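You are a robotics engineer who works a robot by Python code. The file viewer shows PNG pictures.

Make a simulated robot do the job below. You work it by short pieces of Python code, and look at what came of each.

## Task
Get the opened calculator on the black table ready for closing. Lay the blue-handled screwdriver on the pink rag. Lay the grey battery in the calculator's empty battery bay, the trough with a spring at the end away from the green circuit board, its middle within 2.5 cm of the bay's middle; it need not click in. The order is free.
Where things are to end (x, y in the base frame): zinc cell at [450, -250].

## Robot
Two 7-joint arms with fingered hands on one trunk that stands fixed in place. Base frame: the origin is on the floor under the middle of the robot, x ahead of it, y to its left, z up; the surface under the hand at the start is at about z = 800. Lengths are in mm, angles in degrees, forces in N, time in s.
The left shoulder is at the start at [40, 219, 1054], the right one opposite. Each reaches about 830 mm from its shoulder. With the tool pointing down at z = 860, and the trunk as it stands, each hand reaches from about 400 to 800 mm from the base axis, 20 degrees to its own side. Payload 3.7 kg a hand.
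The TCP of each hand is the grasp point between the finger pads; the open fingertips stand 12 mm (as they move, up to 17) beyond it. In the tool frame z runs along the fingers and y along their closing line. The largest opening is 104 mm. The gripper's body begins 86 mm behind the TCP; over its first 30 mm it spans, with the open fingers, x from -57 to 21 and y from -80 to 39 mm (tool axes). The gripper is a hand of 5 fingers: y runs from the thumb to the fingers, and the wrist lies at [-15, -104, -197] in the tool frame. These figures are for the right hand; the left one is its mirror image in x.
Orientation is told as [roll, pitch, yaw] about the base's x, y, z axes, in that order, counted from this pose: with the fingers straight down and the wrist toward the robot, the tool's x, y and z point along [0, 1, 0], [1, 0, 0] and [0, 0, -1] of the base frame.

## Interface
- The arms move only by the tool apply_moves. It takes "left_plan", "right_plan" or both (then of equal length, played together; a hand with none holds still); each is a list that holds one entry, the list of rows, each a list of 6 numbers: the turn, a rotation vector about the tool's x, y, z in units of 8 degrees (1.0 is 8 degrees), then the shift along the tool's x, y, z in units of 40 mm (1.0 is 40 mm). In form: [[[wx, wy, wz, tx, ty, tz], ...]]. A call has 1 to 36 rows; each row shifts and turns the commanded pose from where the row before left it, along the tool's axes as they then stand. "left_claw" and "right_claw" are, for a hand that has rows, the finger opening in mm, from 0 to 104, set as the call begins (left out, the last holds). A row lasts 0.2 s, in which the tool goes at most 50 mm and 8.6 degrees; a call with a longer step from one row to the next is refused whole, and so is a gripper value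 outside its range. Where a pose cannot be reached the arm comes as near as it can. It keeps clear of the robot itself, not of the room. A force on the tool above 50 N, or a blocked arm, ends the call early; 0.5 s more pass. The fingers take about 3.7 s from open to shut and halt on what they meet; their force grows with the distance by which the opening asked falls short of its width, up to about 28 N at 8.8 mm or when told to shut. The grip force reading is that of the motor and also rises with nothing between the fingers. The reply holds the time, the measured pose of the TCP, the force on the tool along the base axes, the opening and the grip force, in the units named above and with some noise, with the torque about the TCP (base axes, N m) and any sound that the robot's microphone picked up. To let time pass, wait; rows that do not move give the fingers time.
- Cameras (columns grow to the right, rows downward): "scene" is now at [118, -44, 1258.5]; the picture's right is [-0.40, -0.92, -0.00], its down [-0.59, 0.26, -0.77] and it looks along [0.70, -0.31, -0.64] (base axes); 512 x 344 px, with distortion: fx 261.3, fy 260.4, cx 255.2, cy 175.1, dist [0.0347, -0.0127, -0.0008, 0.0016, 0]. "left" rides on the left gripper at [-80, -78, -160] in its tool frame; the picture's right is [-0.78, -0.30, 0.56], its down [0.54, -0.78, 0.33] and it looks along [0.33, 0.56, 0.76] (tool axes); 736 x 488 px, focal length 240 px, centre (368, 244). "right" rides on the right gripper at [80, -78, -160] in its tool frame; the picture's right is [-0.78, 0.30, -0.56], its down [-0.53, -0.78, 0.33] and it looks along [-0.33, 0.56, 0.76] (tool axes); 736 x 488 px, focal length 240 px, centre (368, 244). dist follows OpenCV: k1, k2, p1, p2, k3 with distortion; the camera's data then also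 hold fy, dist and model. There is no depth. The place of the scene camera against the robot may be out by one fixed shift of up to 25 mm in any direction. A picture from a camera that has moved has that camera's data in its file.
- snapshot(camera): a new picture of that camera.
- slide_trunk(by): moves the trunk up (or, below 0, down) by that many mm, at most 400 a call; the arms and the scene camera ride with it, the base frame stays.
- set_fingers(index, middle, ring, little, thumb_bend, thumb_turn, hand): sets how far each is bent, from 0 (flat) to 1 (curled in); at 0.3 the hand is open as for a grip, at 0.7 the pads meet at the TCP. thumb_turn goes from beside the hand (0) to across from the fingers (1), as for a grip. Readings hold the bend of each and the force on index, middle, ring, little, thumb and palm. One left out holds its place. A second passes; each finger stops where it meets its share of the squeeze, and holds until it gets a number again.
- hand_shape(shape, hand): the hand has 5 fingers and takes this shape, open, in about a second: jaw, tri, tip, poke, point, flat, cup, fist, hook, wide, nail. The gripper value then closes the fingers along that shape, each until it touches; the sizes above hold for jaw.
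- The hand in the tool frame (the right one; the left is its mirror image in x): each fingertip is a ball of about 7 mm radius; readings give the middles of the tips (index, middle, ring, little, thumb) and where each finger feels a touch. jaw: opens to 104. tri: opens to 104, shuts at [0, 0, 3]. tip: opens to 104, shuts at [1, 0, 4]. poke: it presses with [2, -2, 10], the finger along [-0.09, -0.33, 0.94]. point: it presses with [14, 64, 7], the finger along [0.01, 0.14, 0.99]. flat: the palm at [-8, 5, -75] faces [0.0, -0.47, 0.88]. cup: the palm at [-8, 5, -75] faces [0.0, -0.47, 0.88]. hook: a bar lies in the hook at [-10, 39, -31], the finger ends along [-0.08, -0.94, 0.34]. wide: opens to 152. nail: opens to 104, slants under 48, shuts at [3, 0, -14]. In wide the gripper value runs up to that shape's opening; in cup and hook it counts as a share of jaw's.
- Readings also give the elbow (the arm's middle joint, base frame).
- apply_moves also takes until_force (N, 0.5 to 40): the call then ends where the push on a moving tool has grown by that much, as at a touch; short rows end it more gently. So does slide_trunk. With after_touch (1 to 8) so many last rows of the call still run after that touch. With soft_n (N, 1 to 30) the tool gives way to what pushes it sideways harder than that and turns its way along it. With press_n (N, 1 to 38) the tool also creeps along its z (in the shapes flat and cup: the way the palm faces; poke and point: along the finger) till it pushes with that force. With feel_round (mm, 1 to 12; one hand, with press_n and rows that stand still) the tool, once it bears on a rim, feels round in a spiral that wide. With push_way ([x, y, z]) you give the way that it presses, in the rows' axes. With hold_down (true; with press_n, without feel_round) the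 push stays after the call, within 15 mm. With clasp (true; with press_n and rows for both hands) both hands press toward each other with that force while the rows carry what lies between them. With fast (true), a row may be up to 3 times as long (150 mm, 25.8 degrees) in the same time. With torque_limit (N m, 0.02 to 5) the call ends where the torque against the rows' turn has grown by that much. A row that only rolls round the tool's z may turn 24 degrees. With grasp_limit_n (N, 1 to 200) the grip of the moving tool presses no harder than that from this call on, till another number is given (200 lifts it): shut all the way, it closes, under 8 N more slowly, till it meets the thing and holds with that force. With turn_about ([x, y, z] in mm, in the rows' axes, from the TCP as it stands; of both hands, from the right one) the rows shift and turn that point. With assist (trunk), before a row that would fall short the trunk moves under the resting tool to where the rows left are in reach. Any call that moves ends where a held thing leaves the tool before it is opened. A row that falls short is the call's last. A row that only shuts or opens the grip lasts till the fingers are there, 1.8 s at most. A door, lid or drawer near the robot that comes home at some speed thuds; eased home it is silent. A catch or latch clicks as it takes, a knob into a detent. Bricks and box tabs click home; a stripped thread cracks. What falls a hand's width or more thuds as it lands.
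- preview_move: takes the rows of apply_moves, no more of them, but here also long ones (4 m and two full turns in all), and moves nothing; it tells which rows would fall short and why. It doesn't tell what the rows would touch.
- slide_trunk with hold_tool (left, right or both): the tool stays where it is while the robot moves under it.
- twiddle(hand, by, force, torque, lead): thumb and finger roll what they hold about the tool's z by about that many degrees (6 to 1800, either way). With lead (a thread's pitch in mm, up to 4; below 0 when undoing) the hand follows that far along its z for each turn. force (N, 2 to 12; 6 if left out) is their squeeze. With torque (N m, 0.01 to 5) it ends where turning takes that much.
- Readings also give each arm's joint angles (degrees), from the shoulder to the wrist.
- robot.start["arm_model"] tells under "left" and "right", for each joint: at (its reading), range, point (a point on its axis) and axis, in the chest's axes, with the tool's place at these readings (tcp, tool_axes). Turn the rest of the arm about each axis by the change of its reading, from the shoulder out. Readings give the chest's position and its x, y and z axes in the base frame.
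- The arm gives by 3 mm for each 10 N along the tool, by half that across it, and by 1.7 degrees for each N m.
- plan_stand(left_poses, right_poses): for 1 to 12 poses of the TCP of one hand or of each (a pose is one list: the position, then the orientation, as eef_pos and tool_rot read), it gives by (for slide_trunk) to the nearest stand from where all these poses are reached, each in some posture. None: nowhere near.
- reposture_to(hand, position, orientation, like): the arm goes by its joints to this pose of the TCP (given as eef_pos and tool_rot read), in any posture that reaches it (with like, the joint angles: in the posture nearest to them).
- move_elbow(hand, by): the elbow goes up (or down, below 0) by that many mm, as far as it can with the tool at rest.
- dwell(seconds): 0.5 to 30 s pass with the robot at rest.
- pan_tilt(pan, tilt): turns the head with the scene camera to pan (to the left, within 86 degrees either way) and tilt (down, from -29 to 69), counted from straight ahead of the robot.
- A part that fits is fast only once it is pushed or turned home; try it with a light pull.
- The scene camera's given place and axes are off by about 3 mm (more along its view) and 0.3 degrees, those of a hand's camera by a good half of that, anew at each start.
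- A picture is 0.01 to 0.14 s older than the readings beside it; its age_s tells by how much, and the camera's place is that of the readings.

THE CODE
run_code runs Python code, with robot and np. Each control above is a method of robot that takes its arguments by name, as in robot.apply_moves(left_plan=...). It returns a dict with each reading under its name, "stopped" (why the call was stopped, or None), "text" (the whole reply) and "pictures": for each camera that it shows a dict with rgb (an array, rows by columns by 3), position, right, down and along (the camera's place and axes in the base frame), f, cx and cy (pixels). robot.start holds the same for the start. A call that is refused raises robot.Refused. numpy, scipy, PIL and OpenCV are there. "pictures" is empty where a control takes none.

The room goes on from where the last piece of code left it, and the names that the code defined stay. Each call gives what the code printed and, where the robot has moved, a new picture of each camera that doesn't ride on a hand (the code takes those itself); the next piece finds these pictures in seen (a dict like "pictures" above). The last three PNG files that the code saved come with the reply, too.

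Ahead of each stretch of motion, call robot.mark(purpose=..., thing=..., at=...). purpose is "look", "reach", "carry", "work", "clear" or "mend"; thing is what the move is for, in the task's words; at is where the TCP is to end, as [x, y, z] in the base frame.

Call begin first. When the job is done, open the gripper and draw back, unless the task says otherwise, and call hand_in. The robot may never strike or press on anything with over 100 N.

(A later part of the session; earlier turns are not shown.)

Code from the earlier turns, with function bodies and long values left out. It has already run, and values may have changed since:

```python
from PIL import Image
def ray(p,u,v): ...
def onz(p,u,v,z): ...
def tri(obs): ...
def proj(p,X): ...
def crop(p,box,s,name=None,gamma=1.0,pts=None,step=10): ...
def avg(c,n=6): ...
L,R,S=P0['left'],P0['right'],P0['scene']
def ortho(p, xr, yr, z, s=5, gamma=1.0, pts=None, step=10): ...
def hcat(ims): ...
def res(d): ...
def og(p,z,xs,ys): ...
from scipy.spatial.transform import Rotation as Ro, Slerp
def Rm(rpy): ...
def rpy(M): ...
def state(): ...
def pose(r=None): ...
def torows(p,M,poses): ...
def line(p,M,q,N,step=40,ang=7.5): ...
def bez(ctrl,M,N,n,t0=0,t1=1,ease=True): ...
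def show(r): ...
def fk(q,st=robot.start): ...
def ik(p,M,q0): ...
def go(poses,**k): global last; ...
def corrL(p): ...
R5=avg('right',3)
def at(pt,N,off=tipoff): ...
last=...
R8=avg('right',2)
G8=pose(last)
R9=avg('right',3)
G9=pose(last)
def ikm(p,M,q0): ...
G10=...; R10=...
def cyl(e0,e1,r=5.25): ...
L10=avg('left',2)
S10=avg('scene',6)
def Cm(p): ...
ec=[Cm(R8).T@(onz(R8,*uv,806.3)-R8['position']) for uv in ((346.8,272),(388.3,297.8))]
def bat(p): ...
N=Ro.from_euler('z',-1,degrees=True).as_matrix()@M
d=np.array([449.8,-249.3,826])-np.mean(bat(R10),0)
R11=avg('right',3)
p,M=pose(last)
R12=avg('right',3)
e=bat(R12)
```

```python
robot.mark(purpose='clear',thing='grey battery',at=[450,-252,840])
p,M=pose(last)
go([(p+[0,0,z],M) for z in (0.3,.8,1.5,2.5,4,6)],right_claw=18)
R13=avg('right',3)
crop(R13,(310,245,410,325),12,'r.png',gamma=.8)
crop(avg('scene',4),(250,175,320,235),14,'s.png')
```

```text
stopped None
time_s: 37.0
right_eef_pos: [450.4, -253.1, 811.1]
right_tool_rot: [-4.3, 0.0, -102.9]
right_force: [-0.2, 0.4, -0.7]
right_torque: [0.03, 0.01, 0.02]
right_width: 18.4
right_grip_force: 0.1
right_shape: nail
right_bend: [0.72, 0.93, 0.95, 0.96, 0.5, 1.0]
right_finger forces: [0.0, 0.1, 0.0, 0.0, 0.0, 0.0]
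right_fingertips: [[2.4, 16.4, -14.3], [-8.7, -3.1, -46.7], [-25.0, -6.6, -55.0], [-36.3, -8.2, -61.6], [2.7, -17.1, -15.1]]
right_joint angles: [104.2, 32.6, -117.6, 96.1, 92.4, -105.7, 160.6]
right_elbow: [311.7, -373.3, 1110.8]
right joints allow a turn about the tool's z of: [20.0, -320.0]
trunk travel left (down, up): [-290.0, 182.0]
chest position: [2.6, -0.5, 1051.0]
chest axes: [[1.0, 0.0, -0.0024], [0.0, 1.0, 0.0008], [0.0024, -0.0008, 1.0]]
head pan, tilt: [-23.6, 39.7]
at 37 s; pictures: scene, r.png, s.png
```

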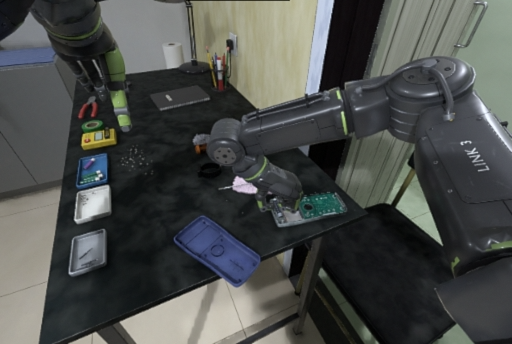

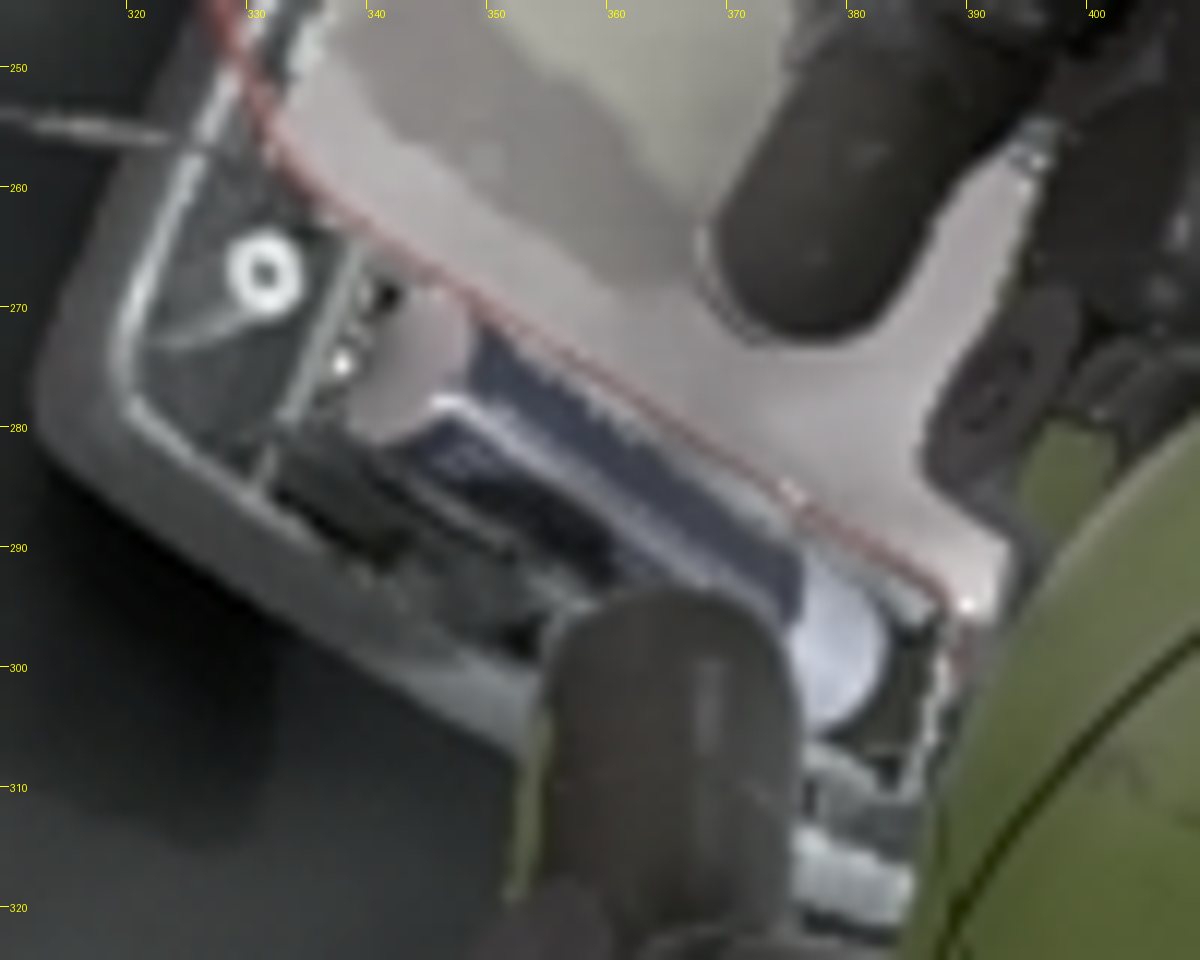

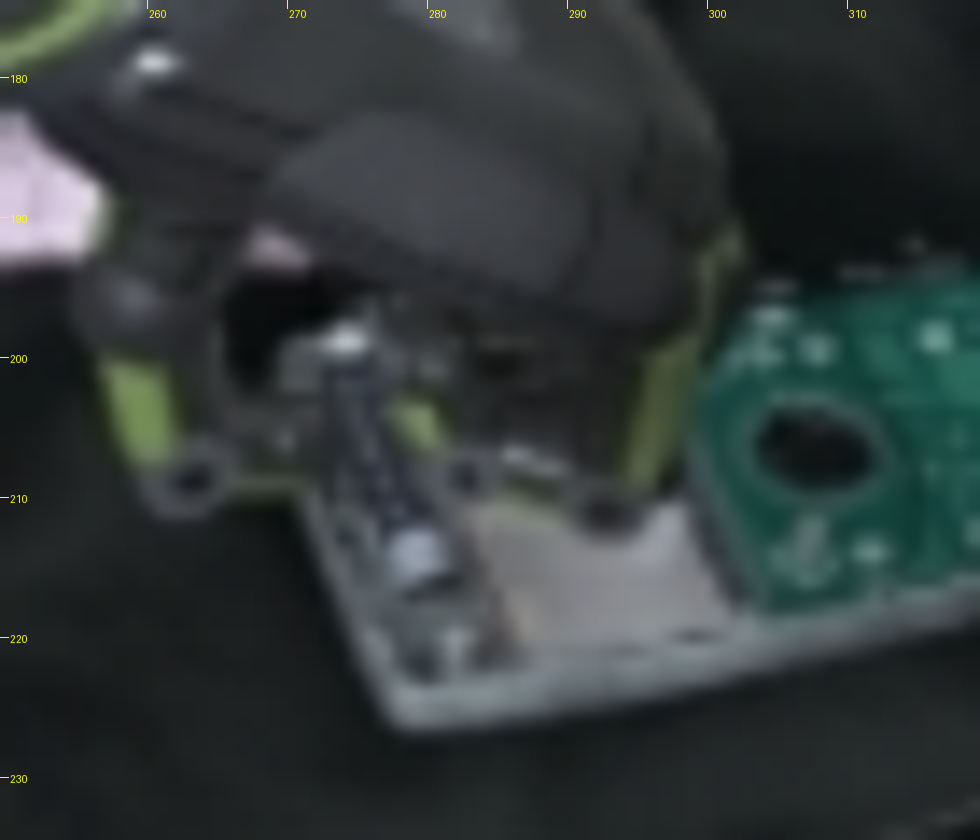

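```python
robot.mark(purpose='clear',thing='grey battery',at=[455,-275,920])
p,M=pose(last)
path=bez([p,p+[0,0,70],[455,-275,920]],M,Rm([-4,0,-80]),7,t0=.25)
pv=robot.preview_move(right_plan=[torows(p,M,path)]);print(pv['text'])
if 'every row is in reach' in pv['text']:
    go(path,right_claw=60)
    R14=avg('right',3);S14=avg('scene',4)
    crop(R14,(180,180,480,420),5,'r.png',gamma=.9,step=20)
    crop(S14,(150,130,360,295),6,'s.png')
    hcat([ortho(x,(370,680),(-420,-130),815,s=3,step=20,pts=[[450,-250]]) for x in (R,R14)]).save('c.png')
```

```text
every row is in reach
right fingertips at the last pose, as now bent (base frame): [[460.0, -288.0, 934.0], [447.0, -271.0, 968.0], [431.0, -270.0, 977.0], [421.0, -271.0, 985.0], [455.0, -256.0, 935.0]]
stopped None
time_s: 38.9
right_eef_pos: [454.3, -274.5, 920.9]
right_tool_rot: [-4.1, -0.1, -79.9]
right_force: [0.2, -0.3, -0.3]
right_torque: [-0.02, -0.03, 0.0]
right_width: 59.6
right_grip_force: 0.1
right_shape: nail
right_bend: [0.51, 0.93, 0.95, 0.96, 0.38, 1.0]
right_finger forces: [0.0, 0.0, 0.1, 0.0, 0.0, 0.1]
right_fingertips: [[0.6, 36.1, -4.6], [-8.7, -3.1, -46.7], [-25.0, -6.6, -55.0], [-36.3, -8.2, -61.6], [0.2, -37.8, -6.4]]
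right_joint angles: [123.8, 37.7, -121.8, 105.7, 90.8, -104.8, 136.1]
right_elbow: [261.7, -399.7, 1190.4]
right joints allow a turn about the tool's z of: [60.0, -280.0]
trunk travel left (down, up): [-290.0, 182.0]
chest position: [2.4, -0.5, 1051.2]
chest axes: [[1.0, 0.0, -0.0022], [0.0, 1.0, 0.0009], [0.0022, -0.0009, 1.0]]
head pan, tilt: [-23.6, 39.7]
at 39 s; pictures: scene, r.png, s.png, c.png
```

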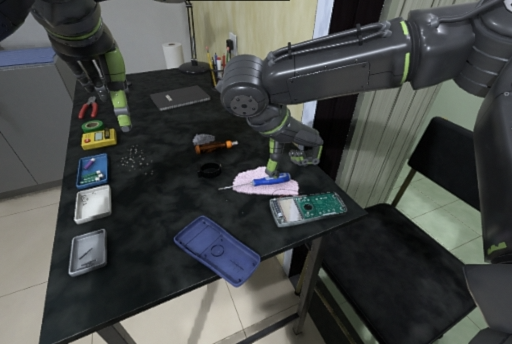

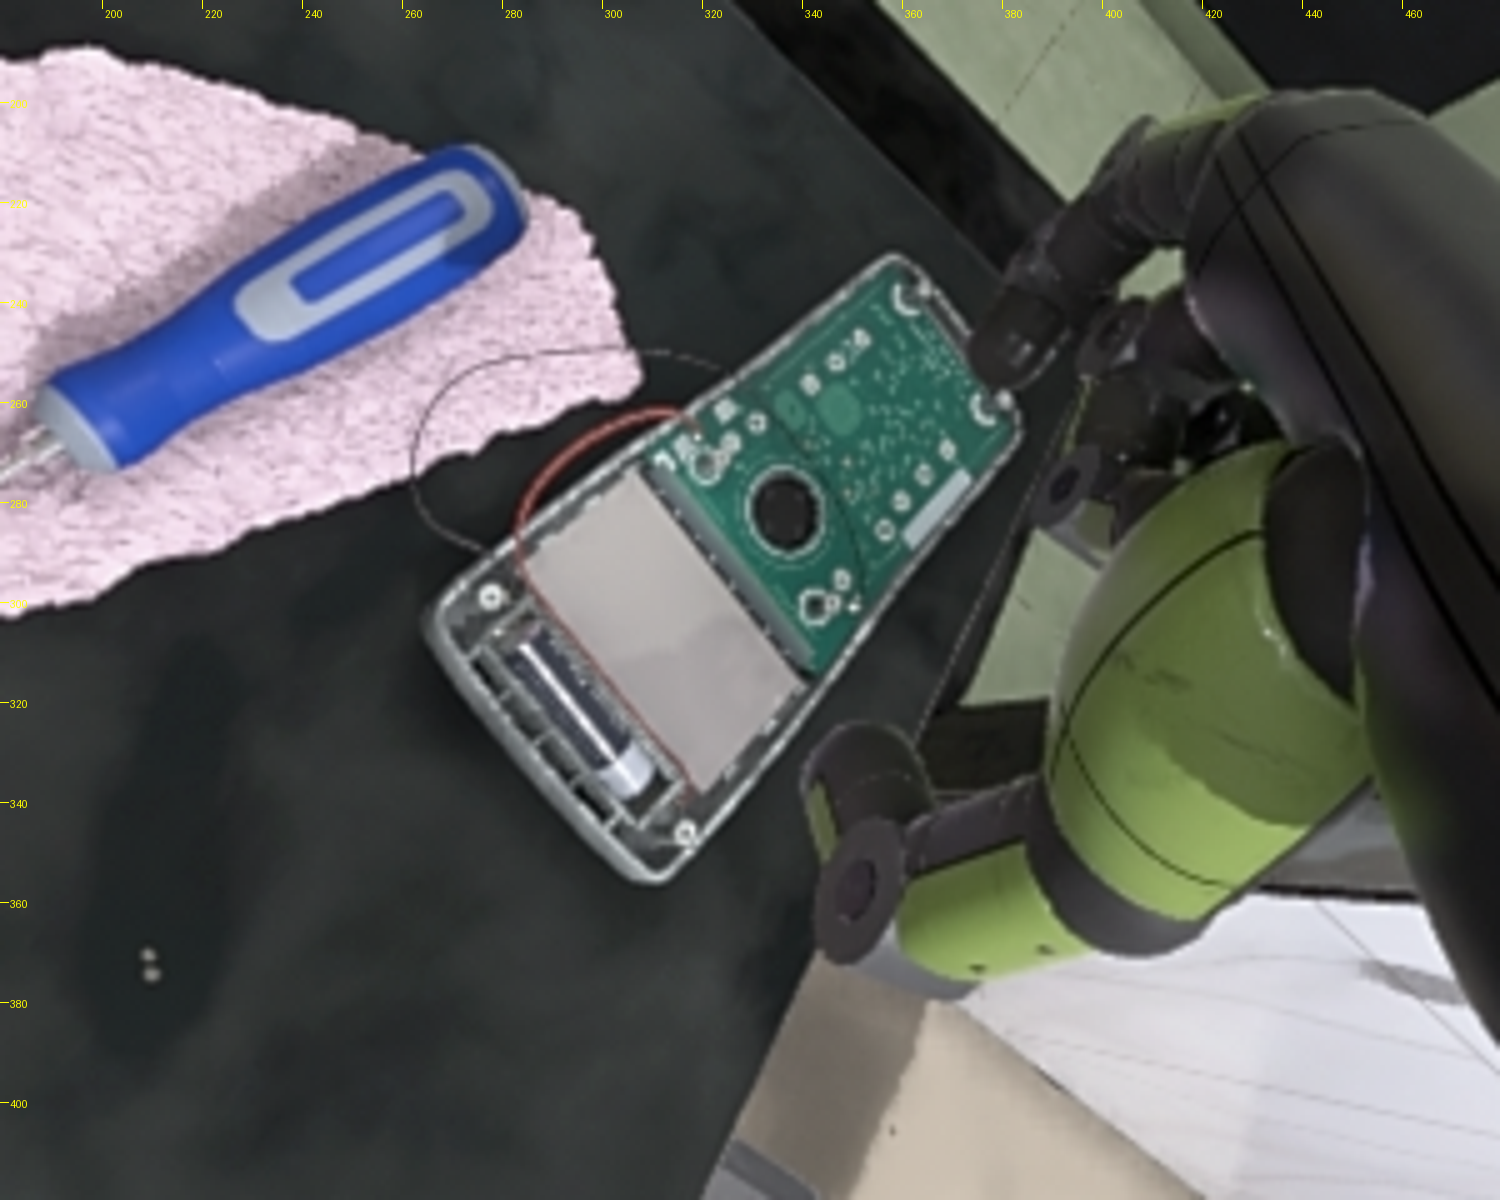

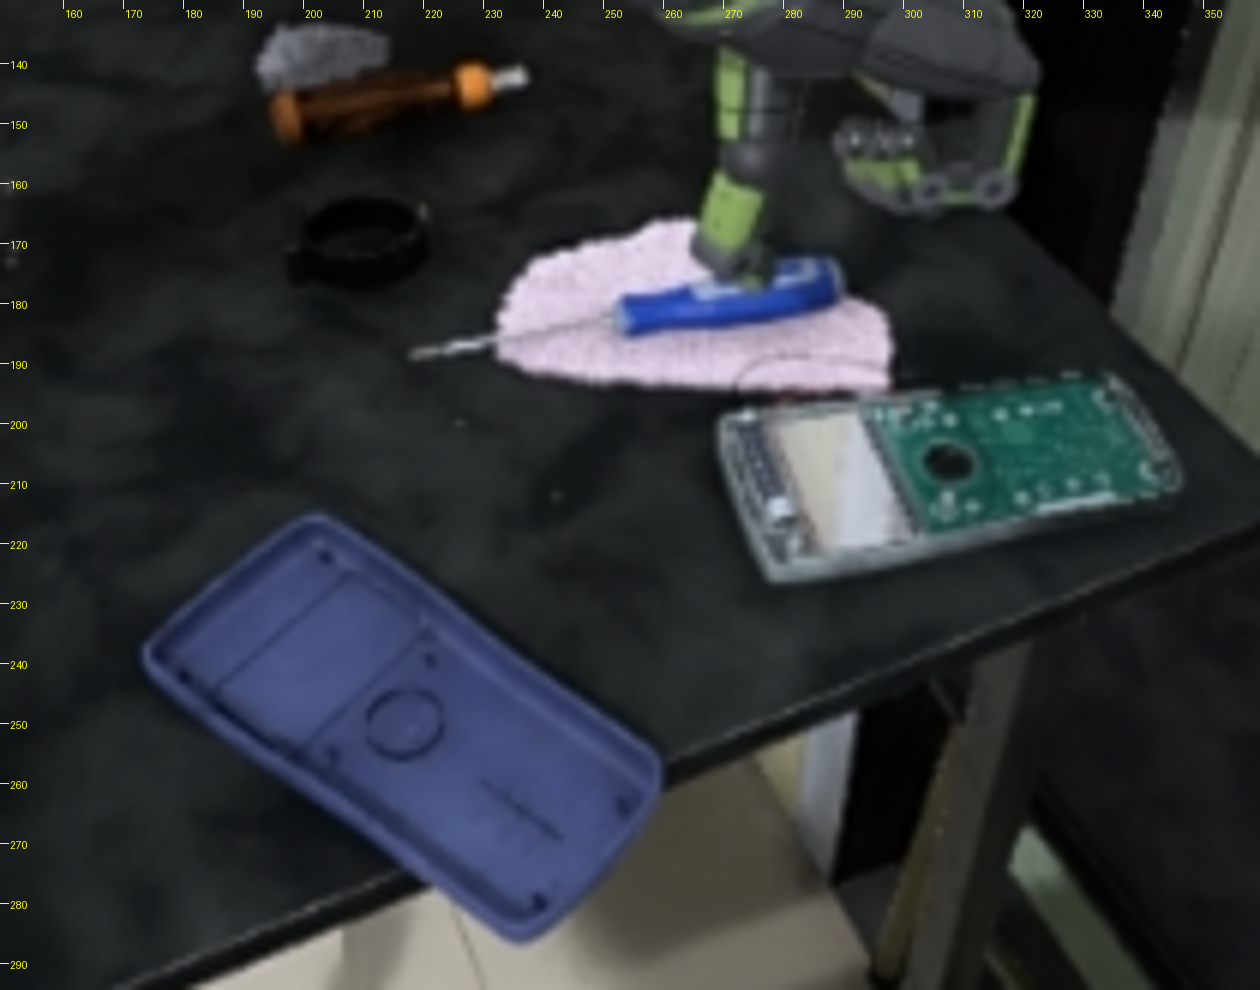

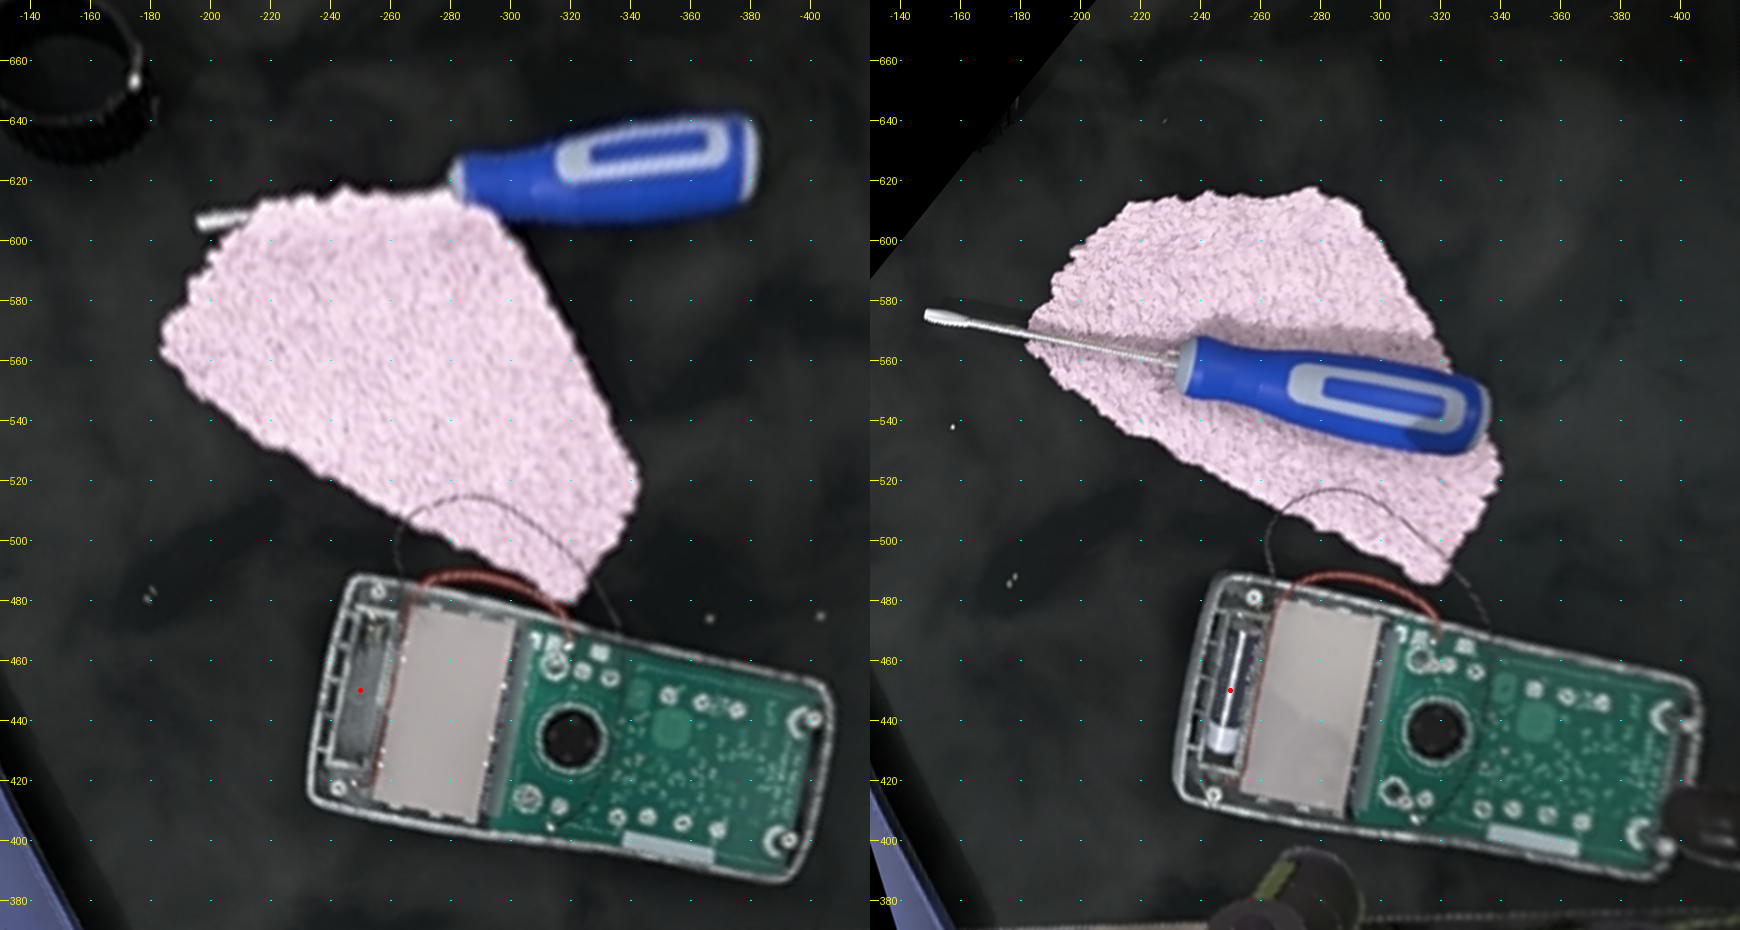

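Request:
hand_in()

```text
Handed in.
```

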